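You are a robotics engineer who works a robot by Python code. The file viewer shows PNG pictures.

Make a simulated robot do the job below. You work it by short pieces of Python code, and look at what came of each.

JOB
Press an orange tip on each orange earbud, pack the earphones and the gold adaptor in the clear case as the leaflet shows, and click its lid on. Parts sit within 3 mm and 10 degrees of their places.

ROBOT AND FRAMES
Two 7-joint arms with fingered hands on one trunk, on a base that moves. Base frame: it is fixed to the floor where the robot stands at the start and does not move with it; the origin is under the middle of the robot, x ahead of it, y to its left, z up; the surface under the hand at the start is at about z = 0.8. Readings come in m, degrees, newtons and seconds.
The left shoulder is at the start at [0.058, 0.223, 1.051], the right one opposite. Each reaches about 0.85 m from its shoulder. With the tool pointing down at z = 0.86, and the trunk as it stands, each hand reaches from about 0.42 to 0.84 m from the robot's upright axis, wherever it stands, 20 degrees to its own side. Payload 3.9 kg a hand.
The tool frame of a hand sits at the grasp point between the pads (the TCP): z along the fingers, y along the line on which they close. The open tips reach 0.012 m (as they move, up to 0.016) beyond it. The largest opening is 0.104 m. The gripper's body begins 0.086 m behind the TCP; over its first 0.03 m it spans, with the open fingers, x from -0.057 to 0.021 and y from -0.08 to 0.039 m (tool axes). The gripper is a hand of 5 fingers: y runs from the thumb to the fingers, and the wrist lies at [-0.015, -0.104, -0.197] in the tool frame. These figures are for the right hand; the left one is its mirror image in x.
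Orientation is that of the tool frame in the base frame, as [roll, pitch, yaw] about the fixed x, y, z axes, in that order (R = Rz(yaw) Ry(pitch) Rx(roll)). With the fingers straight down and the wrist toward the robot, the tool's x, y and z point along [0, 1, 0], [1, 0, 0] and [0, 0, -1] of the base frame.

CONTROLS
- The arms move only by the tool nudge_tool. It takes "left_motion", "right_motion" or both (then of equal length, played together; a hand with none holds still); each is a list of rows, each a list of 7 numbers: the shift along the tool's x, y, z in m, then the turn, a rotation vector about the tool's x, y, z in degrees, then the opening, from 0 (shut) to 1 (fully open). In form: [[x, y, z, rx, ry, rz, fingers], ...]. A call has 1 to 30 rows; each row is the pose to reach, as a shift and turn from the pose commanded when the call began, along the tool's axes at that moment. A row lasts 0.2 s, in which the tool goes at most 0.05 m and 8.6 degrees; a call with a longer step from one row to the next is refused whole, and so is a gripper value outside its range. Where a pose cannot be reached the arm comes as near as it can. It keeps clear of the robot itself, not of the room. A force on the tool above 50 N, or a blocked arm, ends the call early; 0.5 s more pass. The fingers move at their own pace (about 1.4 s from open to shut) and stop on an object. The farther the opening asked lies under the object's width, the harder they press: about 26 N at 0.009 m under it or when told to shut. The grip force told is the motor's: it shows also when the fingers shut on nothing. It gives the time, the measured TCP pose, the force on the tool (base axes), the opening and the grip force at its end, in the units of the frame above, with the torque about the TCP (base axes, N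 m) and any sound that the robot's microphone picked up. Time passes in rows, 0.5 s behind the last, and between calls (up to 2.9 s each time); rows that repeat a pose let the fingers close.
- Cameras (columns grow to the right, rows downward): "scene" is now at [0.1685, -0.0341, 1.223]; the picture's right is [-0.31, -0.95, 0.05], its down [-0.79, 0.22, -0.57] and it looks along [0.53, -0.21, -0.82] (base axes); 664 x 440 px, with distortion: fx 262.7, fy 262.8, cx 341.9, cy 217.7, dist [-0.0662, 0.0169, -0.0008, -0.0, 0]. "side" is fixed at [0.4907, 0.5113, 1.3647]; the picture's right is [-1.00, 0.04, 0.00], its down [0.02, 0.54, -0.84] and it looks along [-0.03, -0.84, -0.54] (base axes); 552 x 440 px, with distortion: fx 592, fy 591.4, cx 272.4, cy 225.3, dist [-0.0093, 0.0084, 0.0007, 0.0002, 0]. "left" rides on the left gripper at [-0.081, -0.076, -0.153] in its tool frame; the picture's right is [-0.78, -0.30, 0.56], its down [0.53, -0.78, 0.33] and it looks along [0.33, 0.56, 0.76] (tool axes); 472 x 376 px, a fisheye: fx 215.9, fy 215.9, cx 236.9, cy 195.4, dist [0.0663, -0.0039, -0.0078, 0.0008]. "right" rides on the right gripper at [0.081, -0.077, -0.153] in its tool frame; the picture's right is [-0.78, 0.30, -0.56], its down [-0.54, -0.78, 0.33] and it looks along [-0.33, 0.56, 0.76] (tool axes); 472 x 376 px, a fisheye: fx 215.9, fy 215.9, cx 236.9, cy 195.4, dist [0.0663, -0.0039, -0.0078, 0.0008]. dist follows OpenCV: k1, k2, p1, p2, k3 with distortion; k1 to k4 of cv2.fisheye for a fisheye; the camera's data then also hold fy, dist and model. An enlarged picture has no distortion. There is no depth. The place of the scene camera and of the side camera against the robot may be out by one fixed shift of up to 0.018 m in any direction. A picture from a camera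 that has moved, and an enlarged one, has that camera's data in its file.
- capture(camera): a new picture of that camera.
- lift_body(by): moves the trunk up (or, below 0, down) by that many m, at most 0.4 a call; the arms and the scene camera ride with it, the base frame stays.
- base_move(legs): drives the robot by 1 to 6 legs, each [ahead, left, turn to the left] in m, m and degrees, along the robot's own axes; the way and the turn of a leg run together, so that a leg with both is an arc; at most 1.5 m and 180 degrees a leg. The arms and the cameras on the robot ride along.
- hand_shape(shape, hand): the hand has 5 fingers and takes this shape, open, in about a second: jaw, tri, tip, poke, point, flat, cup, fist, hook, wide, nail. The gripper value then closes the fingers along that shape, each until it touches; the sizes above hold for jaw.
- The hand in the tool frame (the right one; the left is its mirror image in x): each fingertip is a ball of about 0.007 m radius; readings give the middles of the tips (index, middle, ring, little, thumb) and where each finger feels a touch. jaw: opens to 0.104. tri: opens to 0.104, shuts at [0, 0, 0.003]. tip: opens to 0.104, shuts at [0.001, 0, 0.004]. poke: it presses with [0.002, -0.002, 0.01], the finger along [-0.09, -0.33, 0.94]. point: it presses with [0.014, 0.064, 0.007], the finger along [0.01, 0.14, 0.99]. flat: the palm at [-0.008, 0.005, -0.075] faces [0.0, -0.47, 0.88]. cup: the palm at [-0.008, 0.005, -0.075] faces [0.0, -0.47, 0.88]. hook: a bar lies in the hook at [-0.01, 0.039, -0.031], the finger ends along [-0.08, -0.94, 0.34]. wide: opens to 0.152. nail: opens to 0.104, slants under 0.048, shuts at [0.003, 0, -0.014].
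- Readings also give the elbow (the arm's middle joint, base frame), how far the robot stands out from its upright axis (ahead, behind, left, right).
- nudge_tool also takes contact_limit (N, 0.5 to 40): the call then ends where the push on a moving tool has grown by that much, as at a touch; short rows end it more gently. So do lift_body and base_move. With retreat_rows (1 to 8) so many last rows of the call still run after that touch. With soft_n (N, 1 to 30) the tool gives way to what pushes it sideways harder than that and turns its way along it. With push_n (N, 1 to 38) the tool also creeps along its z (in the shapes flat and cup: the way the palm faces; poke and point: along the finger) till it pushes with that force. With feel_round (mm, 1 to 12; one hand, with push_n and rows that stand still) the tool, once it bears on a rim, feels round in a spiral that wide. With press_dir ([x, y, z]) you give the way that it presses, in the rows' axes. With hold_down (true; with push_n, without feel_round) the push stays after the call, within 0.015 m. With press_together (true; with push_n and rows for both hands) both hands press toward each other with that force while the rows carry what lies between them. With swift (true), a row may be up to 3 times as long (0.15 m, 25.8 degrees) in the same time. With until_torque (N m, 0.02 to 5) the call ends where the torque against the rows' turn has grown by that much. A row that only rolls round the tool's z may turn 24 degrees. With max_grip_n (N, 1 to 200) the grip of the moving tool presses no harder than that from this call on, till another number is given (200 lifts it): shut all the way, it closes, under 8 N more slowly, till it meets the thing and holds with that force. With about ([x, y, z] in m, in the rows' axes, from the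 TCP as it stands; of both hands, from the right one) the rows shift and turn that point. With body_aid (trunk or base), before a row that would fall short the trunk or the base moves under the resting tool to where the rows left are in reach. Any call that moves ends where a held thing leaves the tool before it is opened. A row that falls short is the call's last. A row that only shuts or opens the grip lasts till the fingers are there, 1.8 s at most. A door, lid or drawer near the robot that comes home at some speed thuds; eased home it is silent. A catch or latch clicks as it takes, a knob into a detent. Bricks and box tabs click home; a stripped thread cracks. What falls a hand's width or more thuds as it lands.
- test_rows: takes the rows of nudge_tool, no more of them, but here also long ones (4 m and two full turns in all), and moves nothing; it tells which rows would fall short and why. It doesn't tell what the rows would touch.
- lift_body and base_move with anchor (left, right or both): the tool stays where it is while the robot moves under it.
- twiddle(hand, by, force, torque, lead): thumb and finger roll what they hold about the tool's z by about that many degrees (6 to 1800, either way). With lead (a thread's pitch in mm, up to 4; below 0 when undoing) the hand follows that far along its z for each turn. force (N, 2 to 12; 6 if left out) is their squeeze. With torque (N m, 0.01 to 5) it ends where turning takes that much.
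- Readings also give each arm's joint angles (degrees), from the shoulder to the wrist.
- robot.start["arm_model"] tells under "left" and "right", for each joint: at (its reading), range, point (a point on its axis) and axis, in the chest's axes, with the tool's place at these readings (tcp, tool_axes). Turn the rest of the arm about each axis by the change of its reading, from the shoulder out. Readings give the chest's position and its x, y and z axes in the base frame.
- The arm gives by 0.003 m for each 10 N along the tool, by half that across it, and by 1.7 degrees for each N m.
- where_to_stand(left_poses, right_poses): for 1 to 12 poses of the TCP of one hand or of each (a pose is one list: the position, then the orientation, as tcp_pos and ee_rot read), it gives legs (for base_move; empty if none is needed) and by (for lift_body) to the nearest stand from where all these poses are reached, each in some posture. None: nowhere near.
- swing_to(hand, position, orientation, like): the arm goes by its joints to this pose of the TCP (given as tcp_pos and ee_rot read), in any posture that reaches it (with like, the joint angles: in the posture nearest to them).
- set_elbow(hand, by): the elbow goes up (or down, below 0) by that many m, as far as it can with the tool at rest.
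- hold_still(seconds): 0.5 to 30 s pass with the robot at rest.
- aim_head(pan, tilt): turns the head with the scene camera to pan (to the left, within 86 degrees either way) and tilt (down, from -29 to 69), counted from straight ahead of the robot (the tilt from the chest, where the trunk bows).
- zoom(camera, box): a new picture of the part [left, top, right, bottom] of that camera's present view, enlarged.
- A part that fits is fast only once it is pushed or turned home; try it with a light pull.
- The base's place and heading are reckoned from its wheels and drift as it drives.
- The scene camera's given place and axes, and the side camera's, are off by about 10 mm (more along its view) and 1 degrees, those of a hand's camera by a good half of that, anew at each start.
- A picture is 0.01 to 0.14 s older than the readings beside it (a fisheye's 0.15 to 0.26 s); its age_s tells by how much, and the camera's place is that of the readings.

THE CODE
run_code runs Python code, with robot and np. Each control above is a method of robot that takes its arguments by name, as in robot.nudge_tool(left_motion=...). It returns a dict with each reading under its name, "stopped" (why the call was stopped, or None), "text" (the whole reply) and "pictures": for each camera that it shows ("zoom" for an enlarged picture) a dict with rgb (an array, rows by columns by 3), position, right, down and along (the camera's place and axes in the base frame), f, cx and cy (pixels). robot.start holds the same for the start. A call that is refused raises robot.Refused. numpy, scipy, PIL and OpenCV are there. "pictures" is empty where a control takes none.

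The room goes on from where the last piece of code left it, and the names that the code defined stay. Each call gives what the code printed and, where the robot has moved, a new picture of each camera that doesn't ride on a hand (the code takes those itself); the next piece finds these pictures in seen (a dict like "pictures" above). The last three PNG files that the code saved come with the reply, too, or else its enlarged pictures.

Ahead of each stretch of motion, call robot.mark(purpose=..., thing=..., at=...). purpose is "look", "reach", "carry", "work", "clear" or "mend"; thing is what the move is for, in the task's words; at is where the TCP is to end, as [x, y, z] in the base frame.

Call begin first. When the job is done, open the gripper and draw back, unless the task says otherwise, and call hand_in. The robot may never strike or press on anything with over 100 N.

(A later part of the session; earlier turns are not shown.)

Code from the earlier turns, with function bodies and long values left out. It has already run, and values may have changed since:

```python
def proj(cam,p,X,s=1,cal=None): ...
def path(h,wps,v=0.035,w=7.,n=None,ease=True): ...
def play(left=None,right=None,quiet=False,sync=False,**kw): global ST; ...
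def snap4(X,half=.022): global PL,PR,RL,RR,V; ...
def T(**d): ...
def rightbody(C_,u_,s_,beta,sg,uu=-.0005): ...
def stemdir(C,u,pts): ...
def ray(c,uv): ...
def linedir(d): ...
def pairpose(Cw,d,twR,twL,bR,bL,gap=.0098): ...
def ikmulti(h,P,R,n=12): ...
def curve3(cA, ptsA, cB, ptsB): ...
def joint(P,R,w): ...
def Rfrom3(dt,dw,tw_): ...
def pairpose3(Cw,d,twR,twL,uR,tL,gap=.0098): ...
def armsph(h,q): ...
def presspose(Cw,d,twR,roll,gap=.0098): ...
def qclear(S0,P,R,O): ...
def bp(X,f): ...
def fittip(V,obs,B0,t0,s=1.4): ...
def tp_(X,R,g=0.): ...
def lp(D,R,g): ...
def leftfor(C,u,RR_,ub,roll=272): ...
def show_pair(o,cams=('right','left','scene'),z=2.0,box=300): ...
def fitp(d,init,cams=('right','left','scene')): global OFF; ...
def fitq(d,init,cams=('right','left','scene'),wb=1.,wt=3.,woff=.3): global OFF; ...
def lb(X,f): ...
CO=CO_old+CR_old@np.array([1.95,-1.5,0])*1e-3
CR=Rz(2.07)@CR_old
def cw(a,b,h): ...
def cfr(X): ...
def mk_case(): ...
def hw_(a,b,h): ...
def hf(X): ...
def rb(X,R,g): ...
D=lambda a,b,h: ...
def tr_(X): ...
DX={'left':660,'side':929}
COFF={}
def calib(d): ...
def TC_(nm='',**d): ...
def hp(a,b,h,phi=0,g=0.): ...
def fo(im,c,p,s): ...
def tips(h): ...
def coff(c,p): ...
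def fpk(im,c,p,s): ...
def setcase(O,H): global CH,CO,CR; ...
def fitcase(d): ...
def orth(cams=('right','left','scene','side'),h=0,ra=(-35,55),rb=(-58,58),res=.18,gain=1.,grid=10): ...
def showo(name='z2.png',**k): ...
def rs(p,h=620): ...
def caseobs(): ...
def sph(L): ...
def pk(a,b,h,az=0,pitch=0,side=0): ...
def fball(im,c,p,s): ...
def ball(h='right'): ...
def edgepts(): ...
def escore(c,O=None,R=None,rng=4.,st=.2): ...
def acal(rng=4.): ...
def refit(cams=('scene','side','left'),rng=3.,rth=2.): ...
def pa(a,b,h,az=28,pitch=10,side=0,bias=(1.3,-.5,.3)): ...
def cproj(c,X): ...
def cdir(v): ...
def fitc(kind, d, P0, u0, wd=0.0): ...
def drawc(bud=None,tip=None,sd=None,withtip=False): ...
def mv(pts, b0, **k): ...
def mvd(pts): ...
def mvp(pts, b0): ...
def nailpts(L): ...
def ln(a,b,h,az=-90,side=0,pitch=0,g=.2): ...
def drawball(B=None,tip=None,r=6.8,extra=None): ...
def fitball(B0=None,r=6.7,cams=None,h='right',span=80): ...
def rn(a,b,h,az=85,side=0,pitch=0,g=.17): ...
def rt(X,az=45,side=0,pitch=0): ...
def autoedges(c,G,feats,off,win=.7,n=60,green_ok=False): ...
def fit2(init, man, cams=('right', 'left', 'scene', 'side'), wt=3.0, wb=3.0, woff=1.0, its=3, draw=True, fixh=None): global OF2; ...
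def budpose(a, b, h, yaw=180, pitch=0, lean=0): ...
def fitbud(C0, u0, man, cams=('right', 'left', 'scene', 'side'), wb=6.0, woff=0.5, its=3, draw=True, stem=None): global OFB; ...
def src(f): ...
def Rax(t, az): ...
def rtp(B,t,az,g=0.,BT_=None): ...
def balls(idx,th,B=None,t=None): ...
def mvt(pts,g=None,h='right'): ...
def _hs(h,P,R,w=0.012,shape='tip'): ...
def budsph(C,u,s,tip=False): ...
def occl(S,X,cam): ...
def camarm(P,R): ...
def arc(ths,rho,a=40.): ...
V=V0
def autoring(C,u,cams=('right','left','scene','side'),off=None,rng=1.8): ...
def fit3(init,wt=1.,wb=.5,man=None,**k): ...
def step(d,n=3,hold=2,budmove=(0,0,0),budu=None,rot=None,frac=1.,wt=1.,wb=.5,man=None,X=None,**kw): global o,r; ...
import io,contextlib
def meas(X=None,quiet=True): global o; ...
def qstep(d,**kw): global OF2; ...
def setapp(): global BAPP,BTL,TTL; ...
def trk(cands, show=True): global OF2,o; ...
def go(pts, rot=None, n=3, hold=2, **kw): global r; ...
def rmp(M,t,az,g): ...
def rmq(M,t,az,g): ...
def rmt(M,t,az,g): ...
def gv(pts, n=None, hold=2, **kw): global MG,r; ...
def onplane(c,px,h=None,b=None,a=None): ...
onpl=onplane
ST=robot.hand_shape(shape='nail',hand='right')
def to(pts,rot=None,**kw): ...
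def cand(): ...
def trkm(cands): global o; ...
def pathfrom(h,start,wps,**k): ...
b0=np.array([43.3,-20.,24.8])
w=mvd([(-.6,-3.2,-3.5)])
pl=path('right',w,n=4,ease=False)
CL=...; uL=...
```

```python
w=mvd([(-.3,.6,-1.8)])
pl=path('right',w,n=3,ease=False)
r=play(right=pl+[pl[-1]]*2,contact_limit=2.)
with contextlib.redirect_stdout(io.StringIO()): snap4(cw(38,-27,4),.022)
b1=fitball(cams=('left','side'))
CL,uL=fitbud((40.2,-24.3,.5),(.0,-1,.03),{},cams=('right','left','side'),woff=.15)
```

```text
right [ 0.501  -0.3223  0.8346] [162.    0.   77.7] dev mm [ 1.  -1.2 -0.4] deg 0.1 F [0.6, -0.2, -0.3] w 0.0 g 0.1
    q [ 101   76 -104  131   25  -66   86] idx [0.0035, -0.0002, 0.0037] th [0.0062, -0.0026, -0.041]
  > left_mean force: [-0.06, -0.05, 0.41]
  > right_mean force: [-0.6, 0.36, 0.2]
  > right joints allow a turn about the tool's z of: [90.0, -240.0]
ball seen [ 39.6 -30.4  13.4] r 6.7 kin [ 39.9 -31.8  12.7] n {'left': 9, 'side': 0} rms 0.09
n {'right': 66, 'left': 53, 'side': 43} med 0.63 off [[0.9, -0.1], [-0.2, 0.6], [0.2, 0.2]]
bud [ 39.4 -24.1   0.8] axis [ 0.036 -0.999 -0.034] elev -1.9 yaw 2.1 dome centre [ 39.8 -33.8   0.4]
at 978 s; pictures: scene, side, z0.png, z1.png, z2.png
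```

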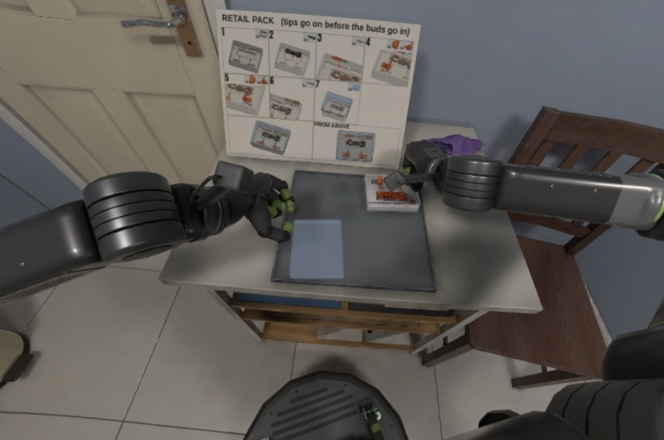

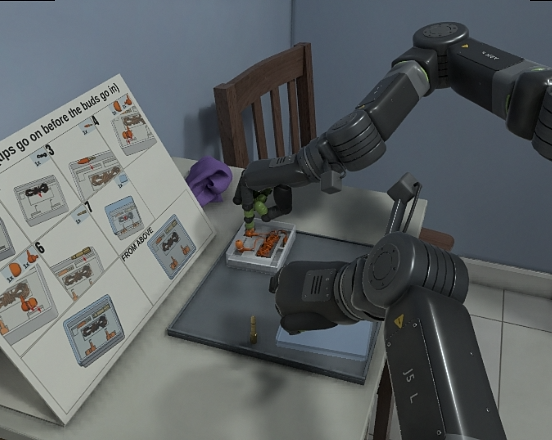

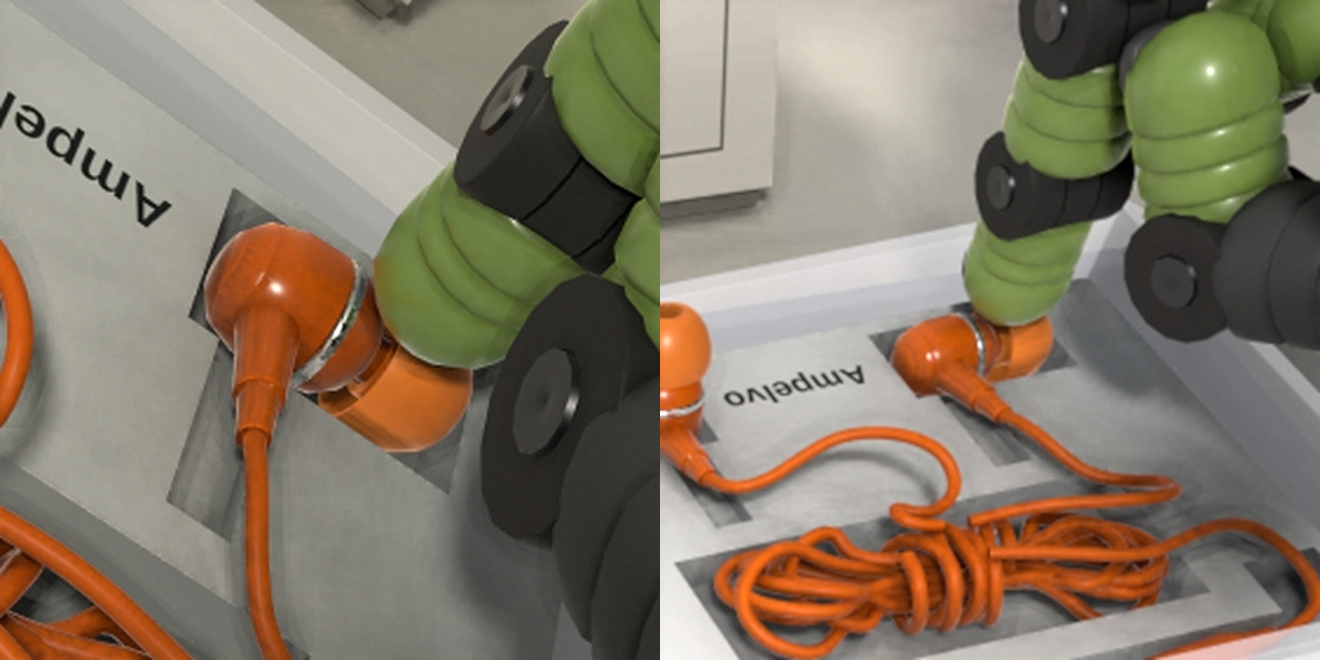

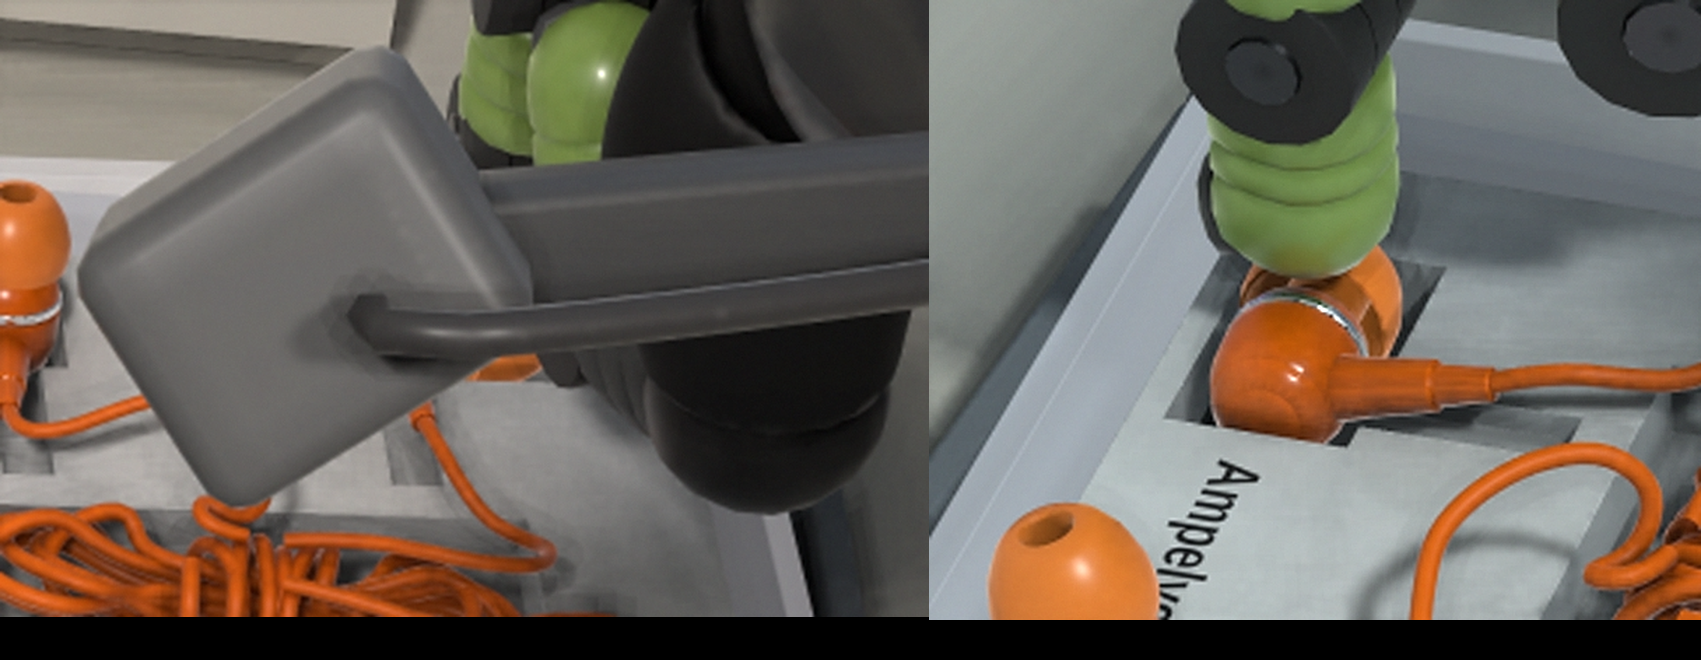

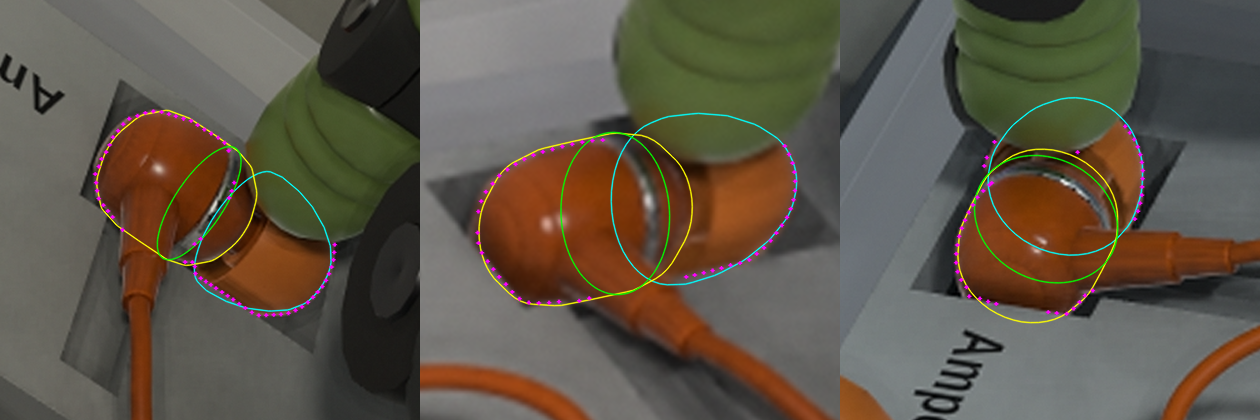

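```python
CL,uL=fitbud(cfr(CL),uL@CR,{},cams=('right','left','side'),woff=.15,stem=dict(right=(255,436),left=(1003,413),side=(1495,381)),draw=False)
print(ST['right_touch'] if 'right_touch' in ST else None)
```

```text
n {'right': 67, 'left': 48, 'side': 43} med 0.64 off [[0.8, -0.2], [-0.2, 0.6], [0.2, 0.2]]
bud [ 39.4 -24.2   0.8] axis [ 0.043 -0.998 -0.04 ] elev -2.3 yaw 2.4 dome centre [ 39.8 -33.9   0.4]
stem end [ 23.4 -22.5   3.4] [-0.3  0.1  0.2  0.1 -0.2 -0.2]
stem dir [-0.986 -0.048  0.158] elev 9.1 total angle off 9.7
None
at 978 s; pictures: none, as the robot has not moved
```

```python
w=mvd([(0,1.0,-.5)])
pl=path('right',w,n=2,ease=False)
r=play(right=pl+[pl[-1]]*2,contact_limit=2.)
with contextlib.redirect_stdout(io.StringIO()): snap4(cw(38,-27,4),.022)
b1=fitball(cams=('left','side'))
CL,uL=fitbud((39.6,-23.5,.4),(.03,-1,0),{},cams=('right','left','side'),woff=.15)
```

```text
right [ 0.5007 -0.3202  0.8345] [162.    0.   77.7] dev mm [ 0.4 -0.   0. ] deg 0.1 F [-0.5, -0.1, 0.5] w 0.0 g 0.0
    q [ 101   76 -104  131   25  -66   86] idx [0.0027, 0.0011, 0.0035] th [0.0062, -0.0026, -0.041]
  > left_mean force: [0.28, -0.04, 0.23]
  > right_mean force: [-0.12, 0.01, 0.45]
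  > right_touch: [[0.0019, -0.0016, 0.0088], -, -, -, -]
  > right joints allow a turn about the tool's z of: [90.0, -240.0]
ball seen [ 40.3 -29.1  13.2] r 6.7 kin [ 38.9 -29.6  10.6] n {'left': 9, 'side': 0} rms 0.05
n {'right': 67, 'left': 47, 'side': 38} med 0.46 off [[-0.2, 0.4], [-0.2, 0.6], [0.2, 0.6]]
bud [ 38.7 -22.5   1.5] axis [ 0.035 -0.999 -0.022] elev -1.3 yaw 2.0 dome centre [ 39.1 -32.2   1.3]
at 980 s; pictures: scene, side, z0.png, z1.png, z2.png
```

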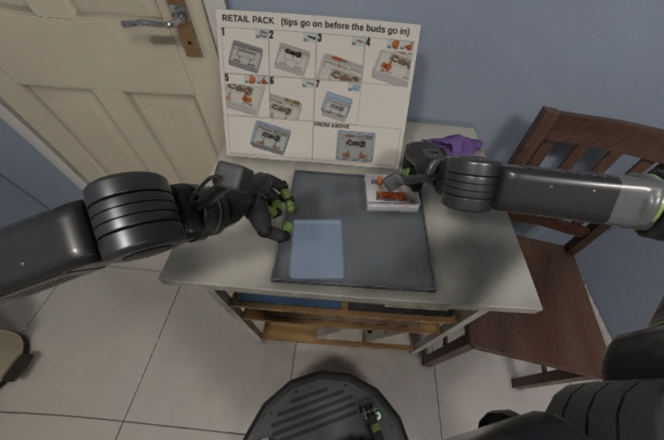

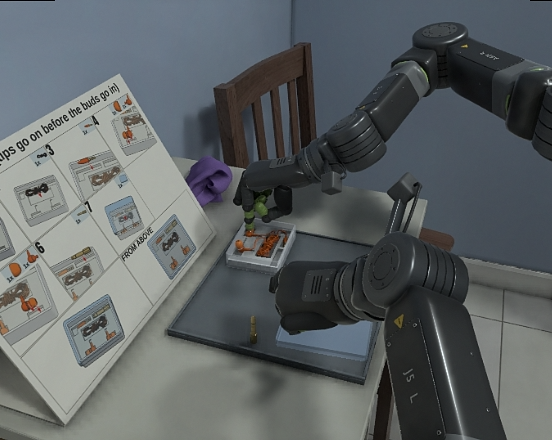

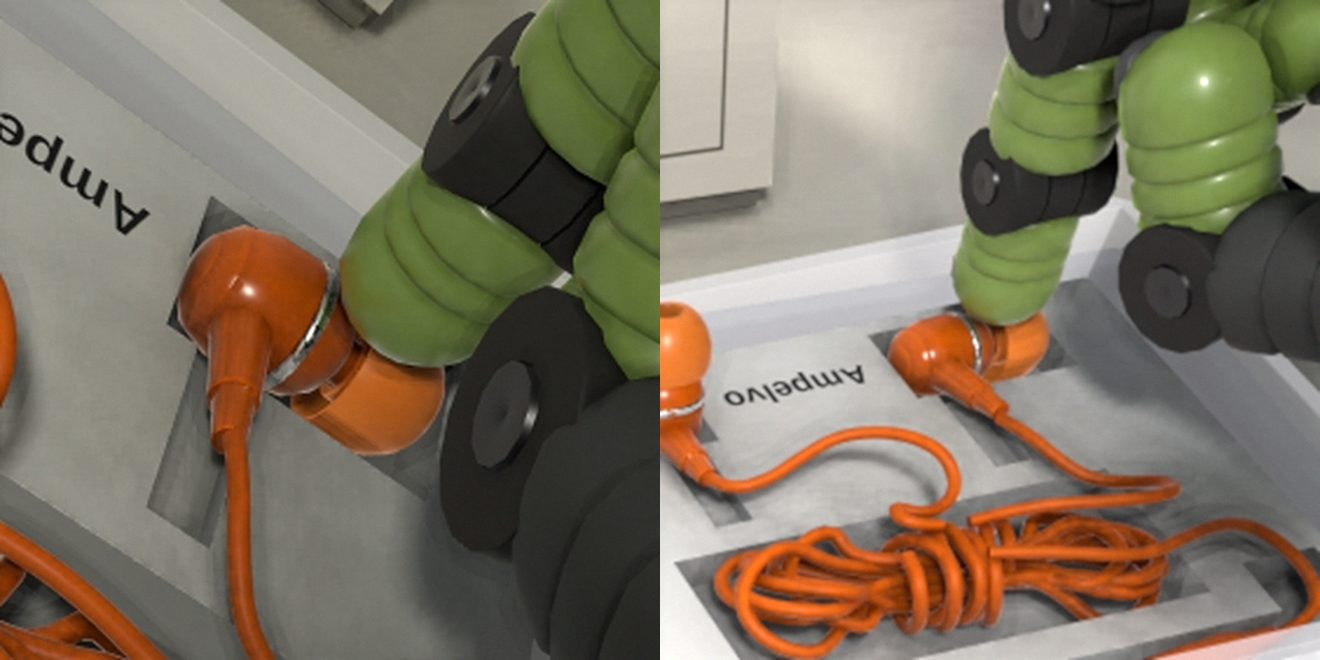

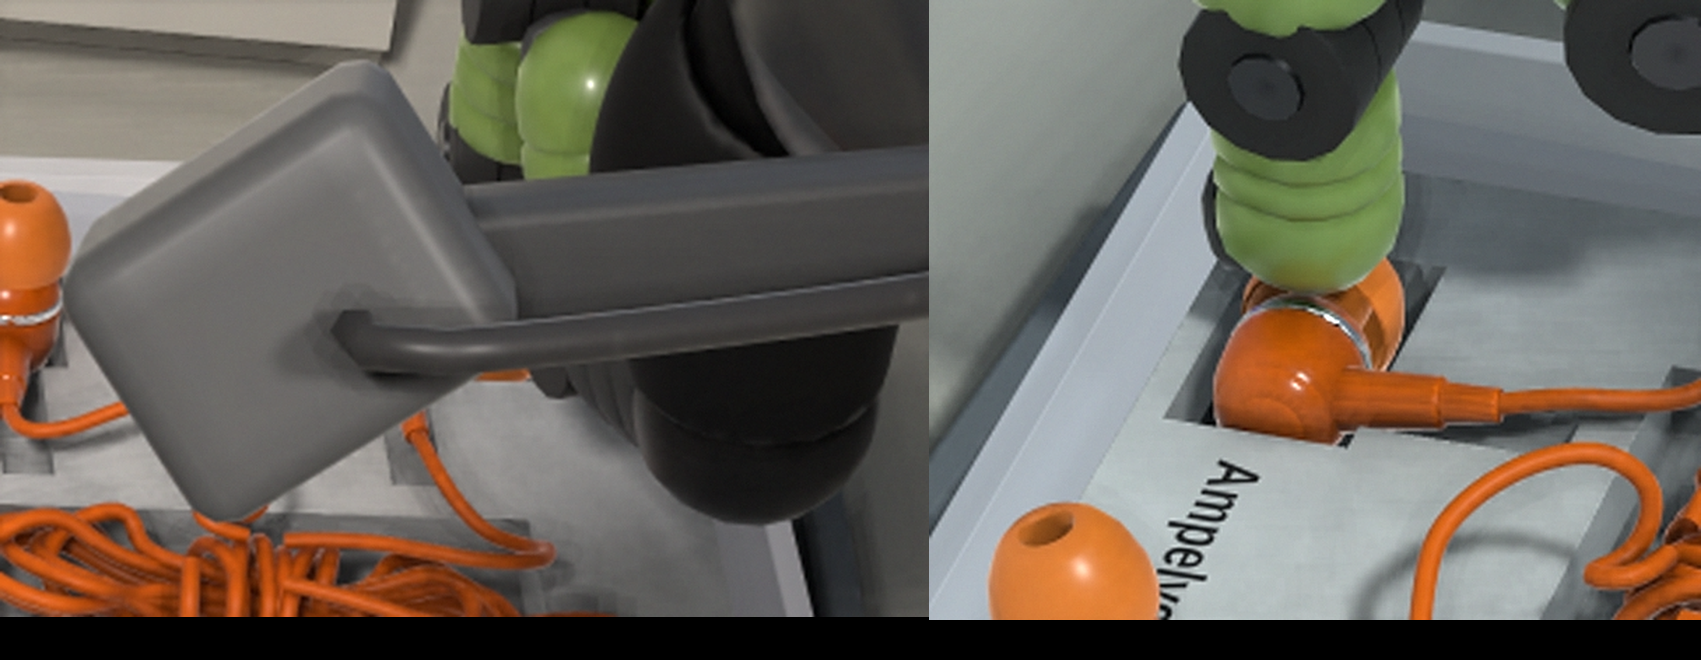

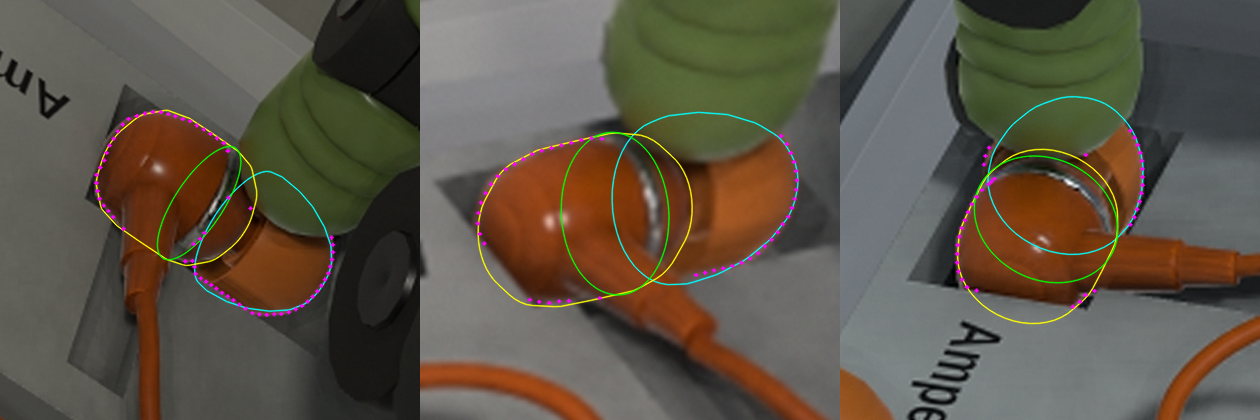

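```python
def remeasure(X,half=.022):
    with contextlib.redirect_stdout(io.StringIO()): snap4(cw(15,5,0),.05)
    refit()
    with contextlib.redirect_stdout(io.StringIO()): snap4(X,half)
remeasure(cw(38,-27,4))
CL,uL=fitbud(cfr(CL),uL@CR,{},cams=('right','left','side'),woff=.05,stem=dict(right=(230,431),left=(1000,410),side=(1503,402)))
```

```text
case moved [-0.    0.09 -0.04] score 258 CH -17.0
offsets right [-0.4  0. ] (61) | left [0.  0.6] (74) | scene [-1.2  0. ] (84) | side [0.  0.2] (87)
n {'right': 64, 'left': 42, 'side': 35} med 0.66 off [[-0.3, 0.2], [-0.0, 0.6], [0.0, 0.2]]
bud [ 38.2 -22.8   1.9] axis [ 0.08  -0.994 -0.07 ] elev -4.0 yaw 4.6 dome centre [ 39.  -32.4   1.2]
stem end [ 22.4 -20.5   4.5] [-0.6  0.4 -0.2  0.7 -0.6 -1.5]
stem dir [-0.984 -0.09   0.153] elev 8.8 total angle off 10.8
at 980 s; pictures: z0.png, z1.png, z2.png
```

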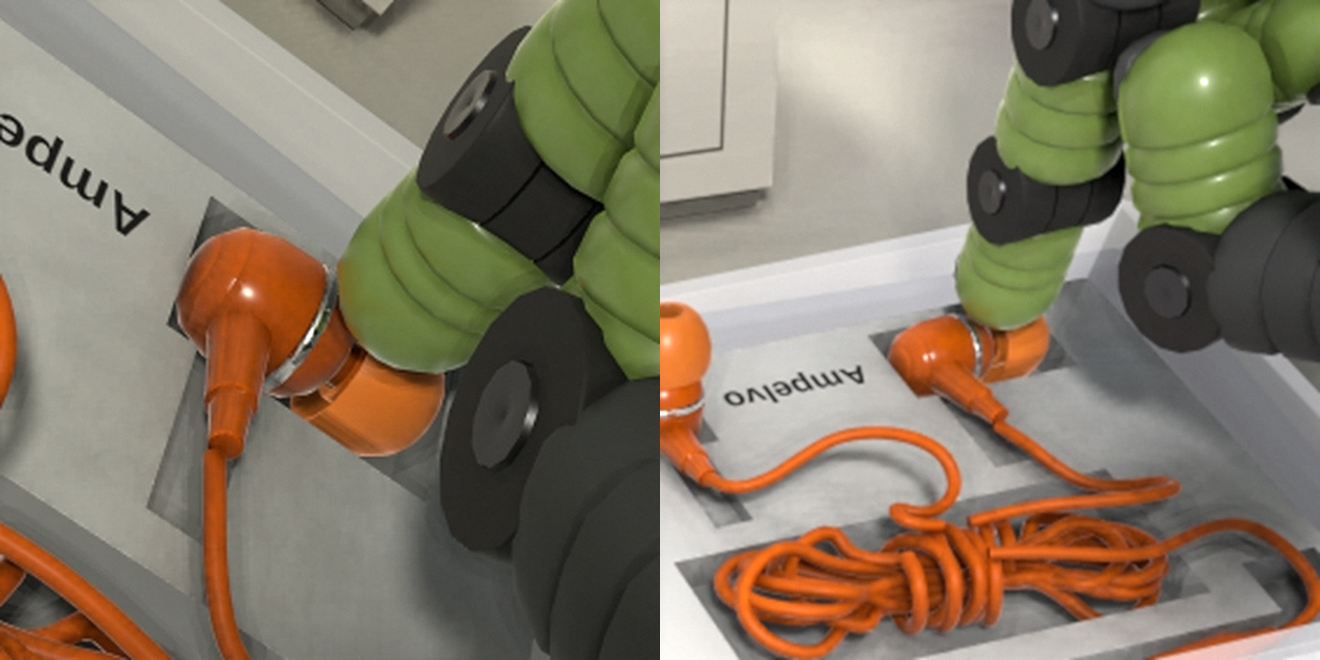

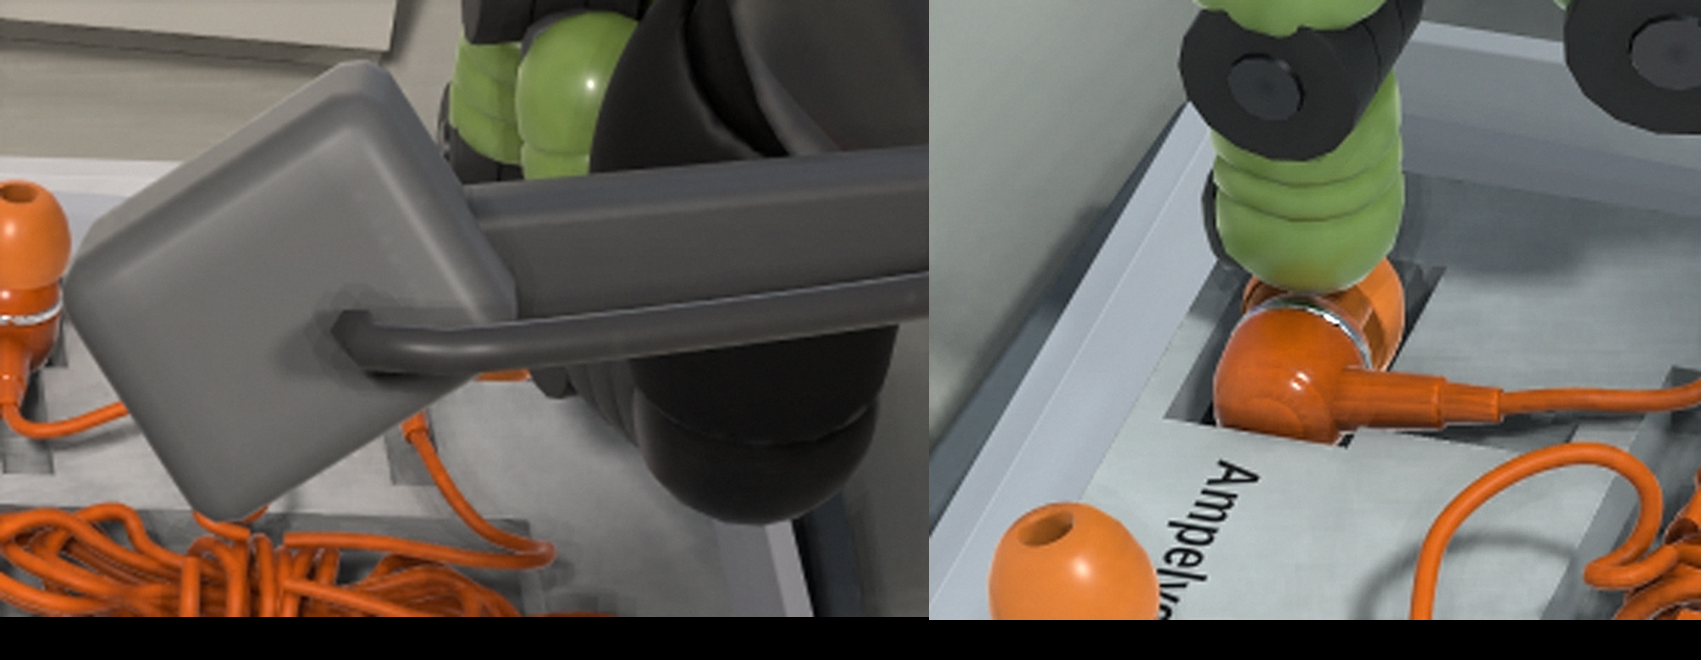

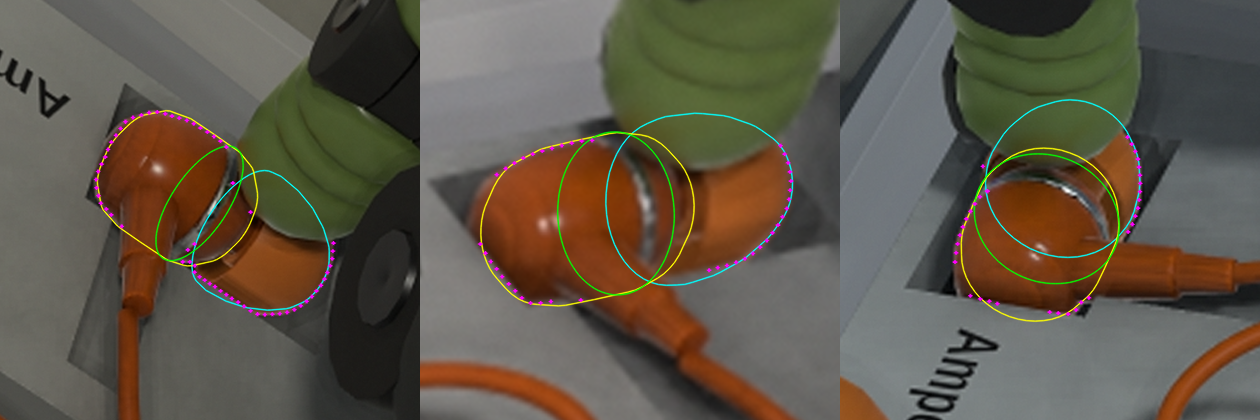

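```python
w=mvd([(0,0,3),(0,0,8),(0,6,15)])
robot.mark(purpose="clear",thing="left earbud",at=w[-1][0].round(4).tolist())
r=play(right=w+[w[-1]]*3)
remeasure(cw(36,-25,2))
CL,uL=fitbud((39.6,-23.2,.4),(.03,-1,0),{},cams=('right','left','side','scene'),woff=.08)
```

```text
right [ 0.5021 -0.3154  0.8509] [161.9  -0.1  77.7] dev mm [ 0.  -0.9  1.4] deg 0.2 F [0.0, 0.5, 0.4] w 0.0 g 0.1
    q [ 102   75 -103  132   28  -68   85] idx [0.0034, 0.0001, 0.0029] th [0.0062, -0.0026, -0.041]
  > left_mean force: [-0.09, -0.1, 0.01]
  > right_mean force: [-0.31, -0.04, -0.07]
  > right joints allow a turn about the tool's z of: [90.0, -240.0]
case moved [-0.01 -0.21 -0.38] score 265 CH -17.4
offsets right [-0.4  0. ] (70) | left [0.  0.6] (78) | scene [-1.2  0.2] (92) | side [0.  0.2] (90)
n {'right': 82, 'left': 66, 'side': 60, 'scene': 70} med 0.58 off [[-0.5, 0.0], [0.0, 0.6], [-0.0, 0.2], [-1.2, 0.2]]
bud [ 39.7 -22.5   1.3] axis [ 0.1   -0.987  0.125] elev 7.2 yaw 5.8 dome centre [ 40.7 -32.1   2.5]
at 981 s; pictures: scene, side, z0.png, z1.png, z2.png
```

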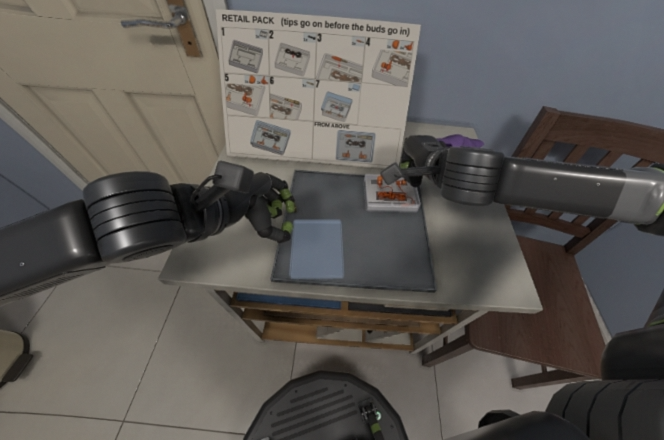

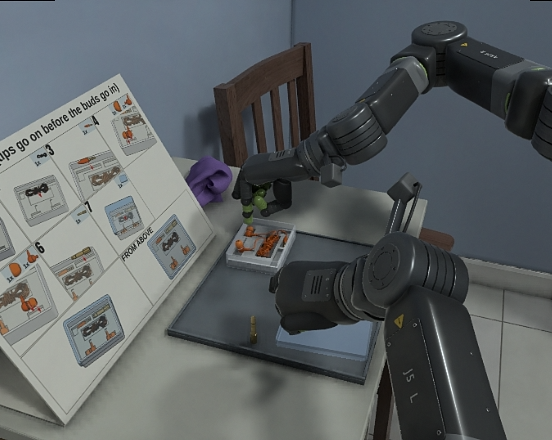

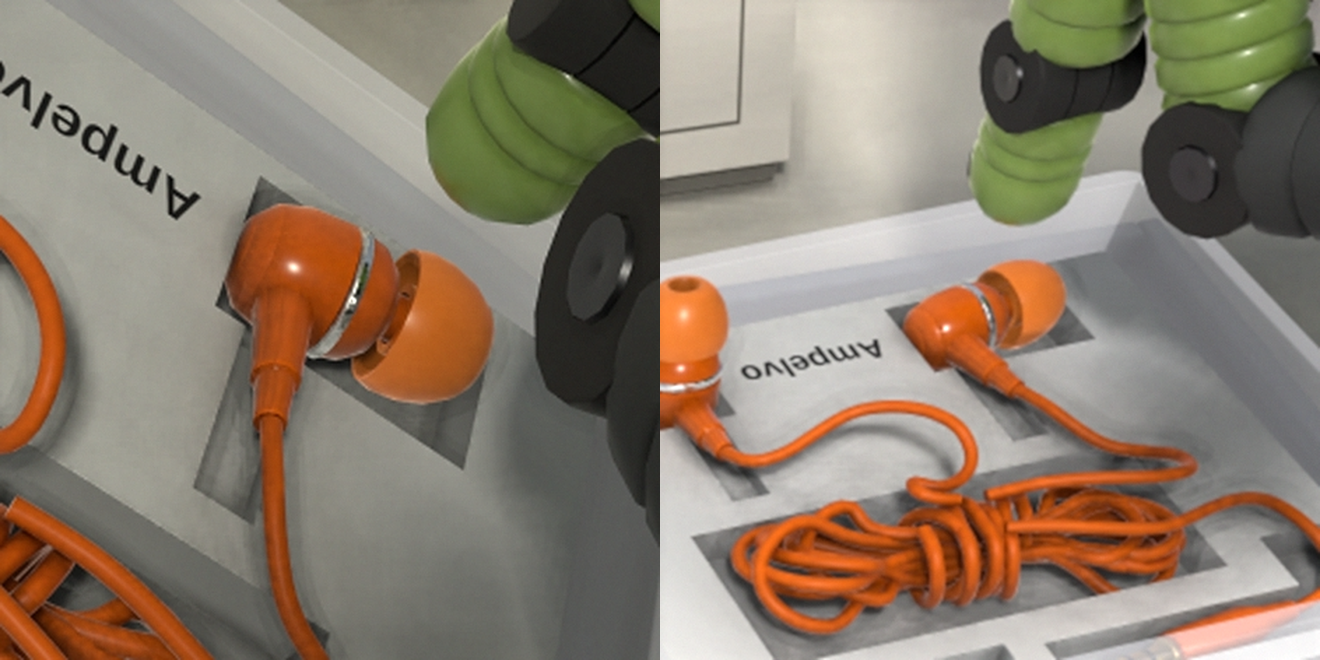

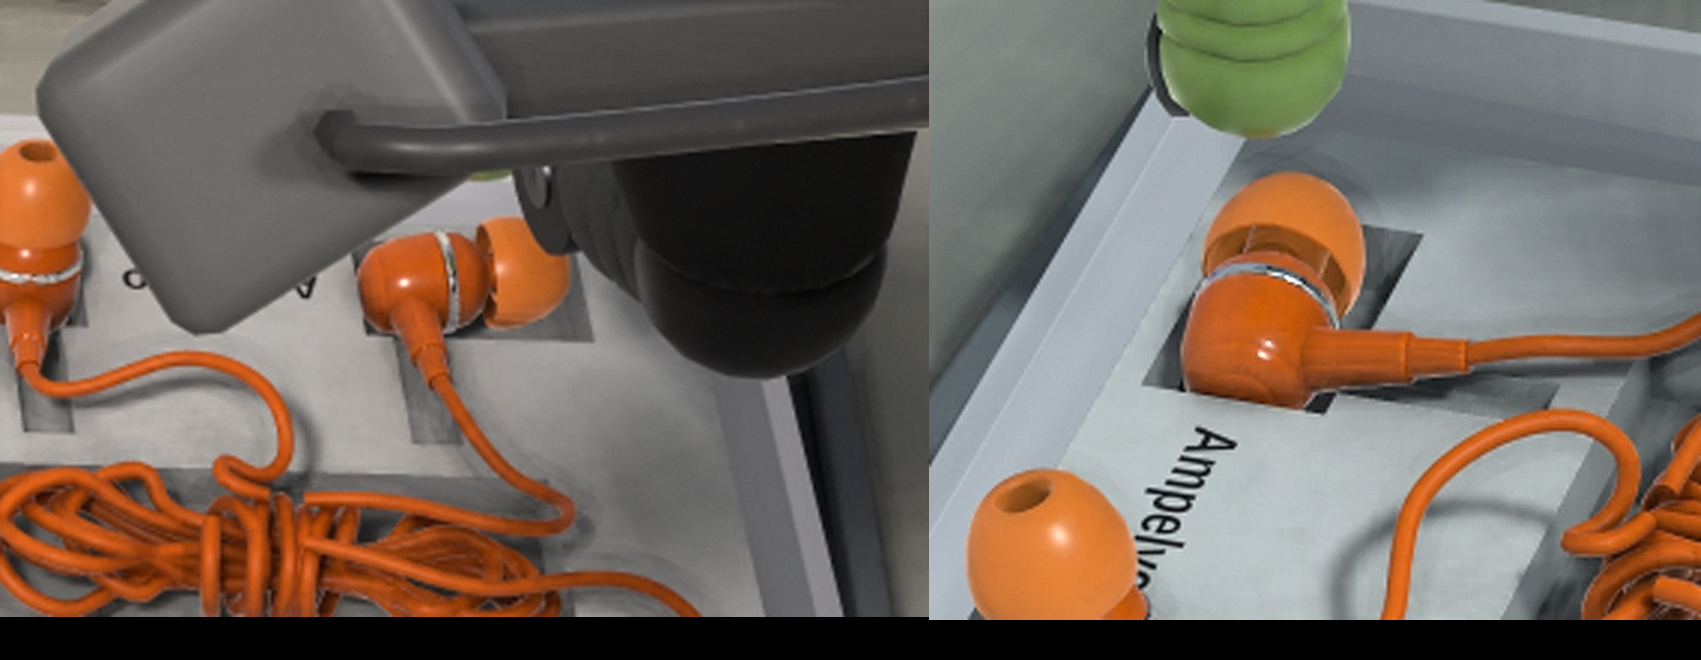

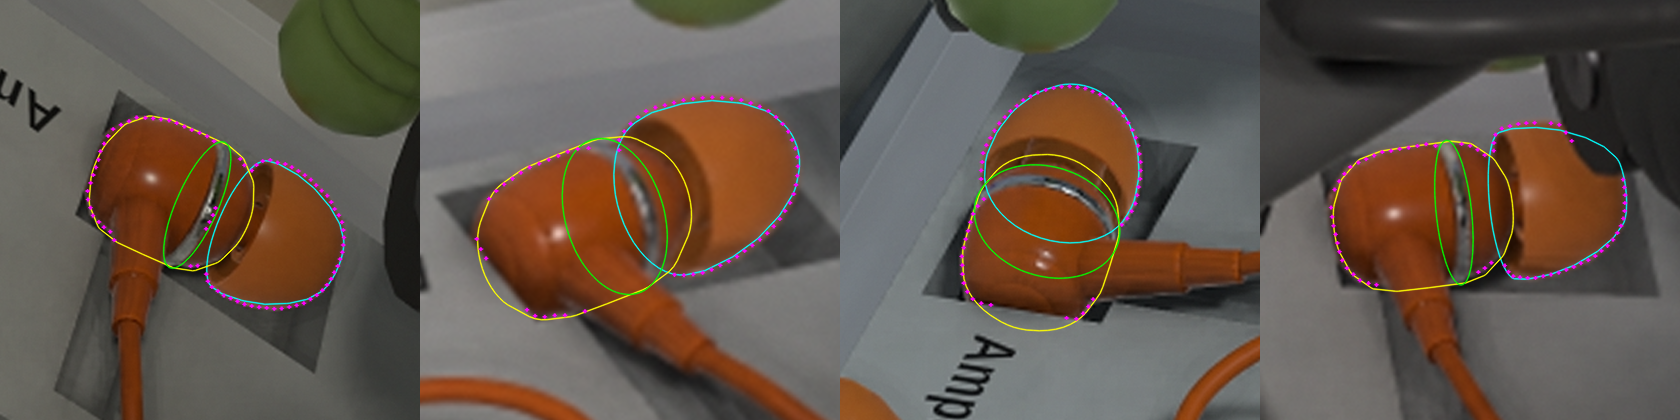

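```python
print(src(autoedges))
CL,uL=fitbud(cfr(CL),uL@CR,{},cams=('right','left','side','scene'),woff=.05,stem=dict(right=(270,420),left=(1018,390),side=(1468,355),scene=(437,380)),draw=False)
```

```text
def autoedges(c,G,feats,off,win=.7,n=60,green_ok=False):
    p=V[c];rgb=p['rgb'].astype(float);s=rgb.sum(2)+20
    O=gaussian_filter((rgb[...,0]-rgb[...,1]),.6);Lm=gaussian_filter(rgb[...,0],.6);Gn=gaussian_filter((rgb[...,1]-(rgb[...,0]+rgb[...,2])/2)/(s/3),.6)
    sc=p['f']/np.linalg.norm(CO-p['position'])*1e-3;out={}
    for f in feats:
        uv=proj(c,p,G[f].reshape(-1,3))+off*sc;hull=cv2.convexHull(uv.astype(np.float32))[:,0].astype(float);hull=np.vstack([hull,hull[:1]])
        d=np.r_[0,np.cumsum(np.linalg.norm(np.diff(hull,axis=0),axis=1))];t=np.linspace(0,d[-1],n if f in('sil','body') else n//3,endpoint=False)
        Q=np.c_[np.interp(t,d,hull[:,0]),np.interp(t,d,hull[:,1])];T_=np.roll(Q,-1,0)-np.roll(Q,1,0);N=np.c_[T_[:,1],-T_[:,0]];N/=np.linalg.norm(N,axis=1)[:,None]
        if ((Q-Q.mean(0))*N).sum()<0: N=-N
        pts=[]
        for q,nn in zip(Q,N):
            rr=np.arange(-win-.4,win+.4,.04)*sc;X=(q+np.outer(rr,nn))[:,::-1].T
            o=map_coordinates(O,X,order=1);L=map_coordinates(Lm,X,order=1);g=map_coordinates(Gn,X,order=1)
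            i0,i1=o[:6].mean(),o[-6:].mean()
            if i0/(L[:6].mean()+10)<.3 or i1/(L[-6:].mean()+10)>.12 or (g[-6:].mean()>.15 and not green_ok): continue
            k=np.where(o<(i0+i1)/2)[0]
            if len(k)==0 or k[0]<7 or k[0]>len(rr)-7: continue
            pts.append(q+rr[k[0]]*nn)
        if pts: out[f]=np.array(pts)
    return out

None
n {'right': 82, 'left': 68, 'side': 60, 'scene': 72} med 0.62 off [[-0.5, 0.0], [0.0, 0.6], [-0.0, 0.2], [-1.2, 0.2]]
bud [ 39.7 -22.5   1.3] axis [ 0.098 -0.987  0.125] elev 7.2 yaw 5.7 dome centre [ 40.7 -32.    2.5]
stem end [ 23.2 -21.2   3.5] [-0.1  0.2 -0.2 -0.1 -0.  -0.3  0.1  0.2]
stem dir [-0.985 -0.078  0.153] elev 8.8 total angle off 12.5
at 981 s; pictures: none, as the robot has not moved
```

```python
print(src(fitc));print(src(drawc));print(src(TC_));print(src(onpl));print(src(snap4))
with contextlib.redirect_stdout(io.StringIO()): snap4(cw(14,-20,3),.028)
```

```text
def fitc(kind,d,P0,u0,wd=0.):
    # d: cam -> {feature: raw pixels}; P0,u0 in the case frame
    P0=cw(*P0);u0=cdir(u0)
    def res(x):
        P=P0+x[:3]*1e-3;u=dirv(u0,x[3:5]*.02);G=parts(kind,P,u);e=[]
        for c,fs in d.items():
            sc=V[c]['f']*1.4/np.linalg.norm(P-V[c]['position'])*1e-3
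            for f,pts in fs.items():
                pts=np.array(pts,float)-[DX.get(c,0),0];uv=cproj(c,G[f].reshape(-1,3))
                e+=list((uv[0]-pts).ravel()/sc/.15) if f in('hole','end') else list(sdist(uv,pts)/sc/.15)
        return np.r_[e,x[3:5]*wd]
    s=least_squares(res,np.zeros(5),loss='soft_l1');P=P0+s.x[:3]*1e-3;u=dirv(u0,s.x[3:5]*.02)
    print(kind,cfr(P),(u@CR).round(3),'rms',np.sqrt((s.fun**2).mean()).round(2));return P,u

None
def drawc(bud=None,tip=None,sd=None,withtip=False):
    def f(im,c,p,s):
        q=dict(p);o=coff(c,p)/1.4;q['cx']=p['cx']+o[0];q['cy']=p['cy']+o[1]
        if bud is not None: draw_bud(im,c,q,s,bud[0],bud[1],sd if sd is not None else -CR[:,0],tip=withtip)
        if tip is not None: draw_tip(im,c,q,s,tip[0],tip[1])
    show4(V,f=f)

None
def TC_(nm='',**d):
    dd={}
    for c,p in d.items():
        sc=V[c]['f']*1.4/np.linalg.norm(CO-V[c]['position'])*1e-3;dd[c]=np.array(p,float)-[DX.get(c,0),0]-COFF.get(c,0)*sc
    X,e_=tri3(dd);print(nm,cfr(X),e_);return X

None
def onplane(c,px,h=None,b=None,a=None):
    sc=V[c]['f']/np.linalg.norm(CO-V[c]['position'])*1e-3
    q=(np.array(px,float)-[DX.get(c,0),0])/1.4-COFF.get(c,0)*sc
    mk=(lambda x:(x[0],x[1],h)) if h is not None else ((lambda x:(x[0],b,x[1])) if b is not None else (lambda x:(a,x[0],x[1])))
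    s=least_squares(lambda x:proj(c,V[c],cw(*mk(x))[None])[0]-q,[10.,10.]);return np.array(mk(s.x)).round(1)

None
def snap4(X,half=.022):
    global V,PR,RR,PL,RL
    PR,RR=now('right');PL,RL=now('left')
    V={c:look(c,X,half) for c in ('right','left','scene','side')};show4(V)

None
at 981 s; pictures: z0.png, z1.png
```

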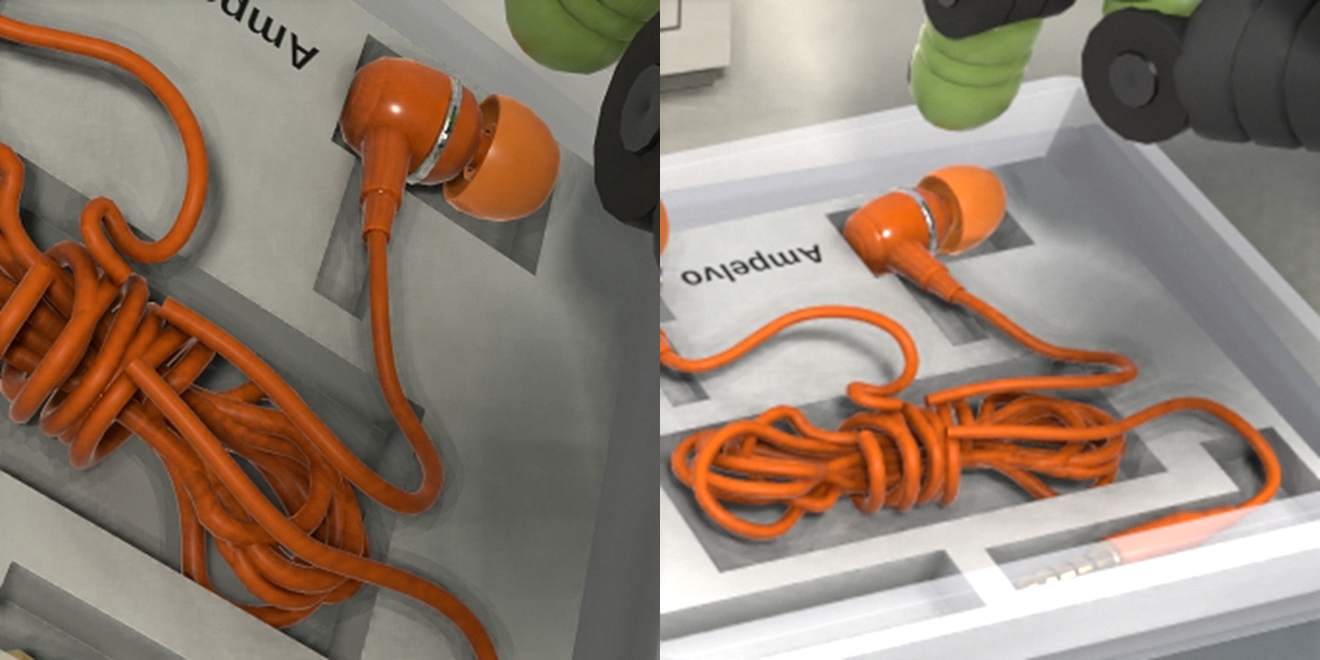

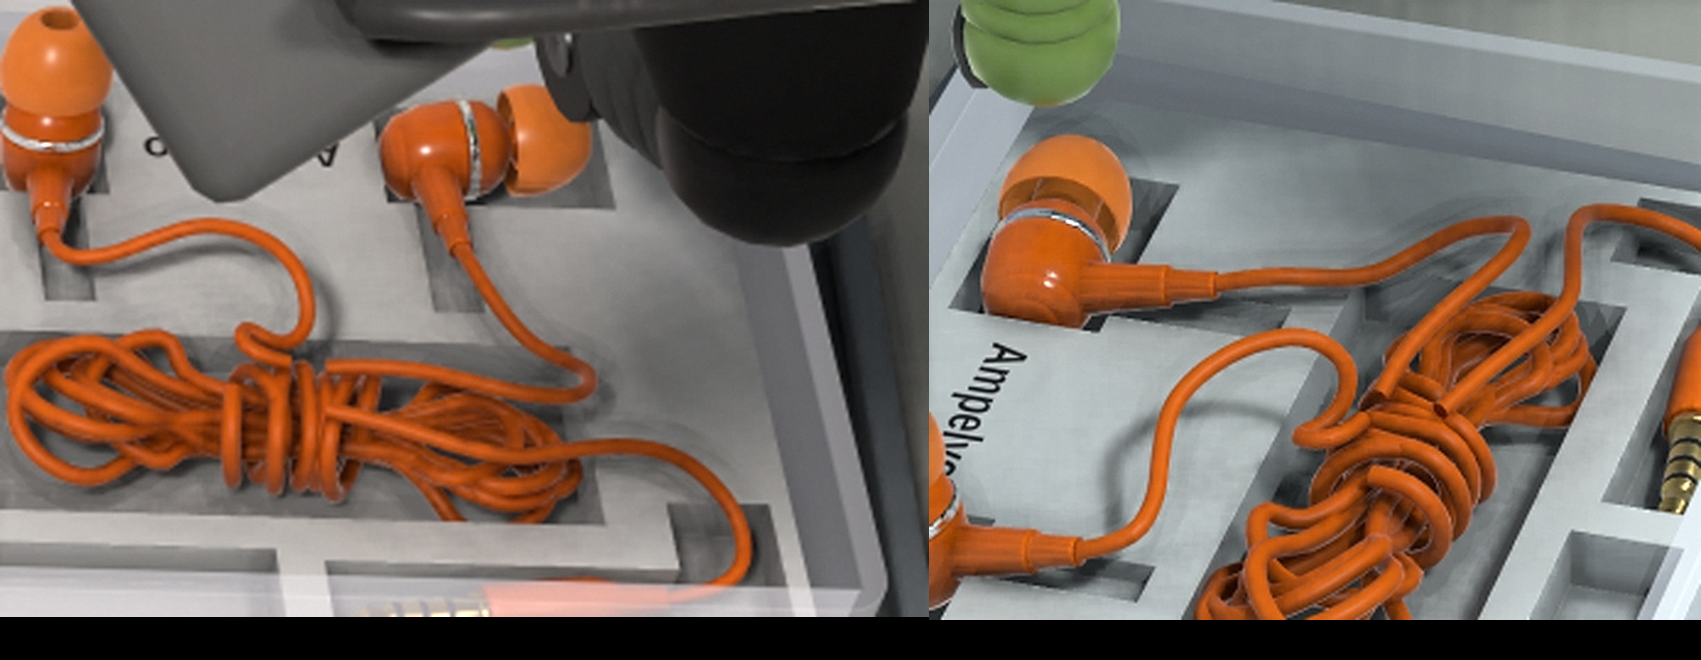

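```python
def cord3(ref,**d):
    def nrm(c,P):
        sc=V[c]['f']/np.linalg.norm(CO-V[c]['position'])*1e-3
        return (np.array(P,float)-[DX.get(c,0),0])/1.4-COFF.get(c,0)*sc,sc
    L={}
    for c,P in d.items():
        if c==ref: continue
        q,sc=nrm(c,P);t=np.r_[0,np.cumsum(np.linalg.norm(np.diff(q,axis=0),axis=1))];tt=np.linspace(0,t[-1],400);L[c]=(np.c_[np.interp(tt,t,q[:,0]),np.interp(tt,t,q[:,1])],sc)
    out=[]
    for px in d[ref]:
        A,B=onpl(ref,px,h=-4.),onpl(ref,px,h=24.);X=np.array([A+(B-A)*s for s in np.linspace(0,1,141)]);W=np.array([cw(*x) for x in X]);e=0
        for c,(q,sc) in L.items(): e=e+(np.linalg.norm(proj(c,V[c],W)[:,None]-q[None],axis=2).min(1)/sc)**2
        i=e.argmin();out.append(X[i]);print(px,X[i].round(1),'%.2f'%np.sqrt(e[i]/len(L)))
    return np.array(out)
cL=cord3('right',right=[(376,238),(378,290),(383,350),(398,400),(425,445),(432,475),(415,503),(385,492),(340,455),(290,405),(240,355),(170,308)],
 left=[(955,295),(990,315),(1020,337),(1050,352),(1090,357),(1120,360),(1130,370),(1115,380),(1060,383),(1000,388),(930,398)],
 scene=[(458,250),(480,285),(505,320),(535,345),(570,362),(590,378),(575,394),(540,395),(490,388),(420,375),(330,367)],
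 side=[(1218,284),(1270,279),(1330,277),(1375,272),(1410,255),(1450,233),(1490,223),(1520,228),(1515,250),(1480,280),(1440,318),(1410,355),(1375,398)])
```

```text
(376, 238) [ 23.2 -21.5   3.2] 0.18
(378, 290) [ 17.9 -22.9   3.8] 0.16
(383, 350) [ 13.1 -25.3   3.2] 0.09
(398, 400) [  9.8 -28.4   2.6] 0.10
(425, 445) [  6.5 -31.4   3.8] 0.12
(432, 475) [  2.1 -31.1   7. ] 0.19
(415, 503) [ -2.8 -28.7   9.6] 0.41
(385, 492) [ -4.5 -24.9  11.2] 0.11
(340, 455) [ -3.7 -20.1  11.2] 0.14
(290, 405) [ -1.  -15.5   9.4] 0.13
(240, 355) [  1.8 -10.6   7.6] 0.53
(170, 308) [ 2.1 -3.6  7.6] 0.11
at 981 s; pictures: none, as the robot has not moved
```

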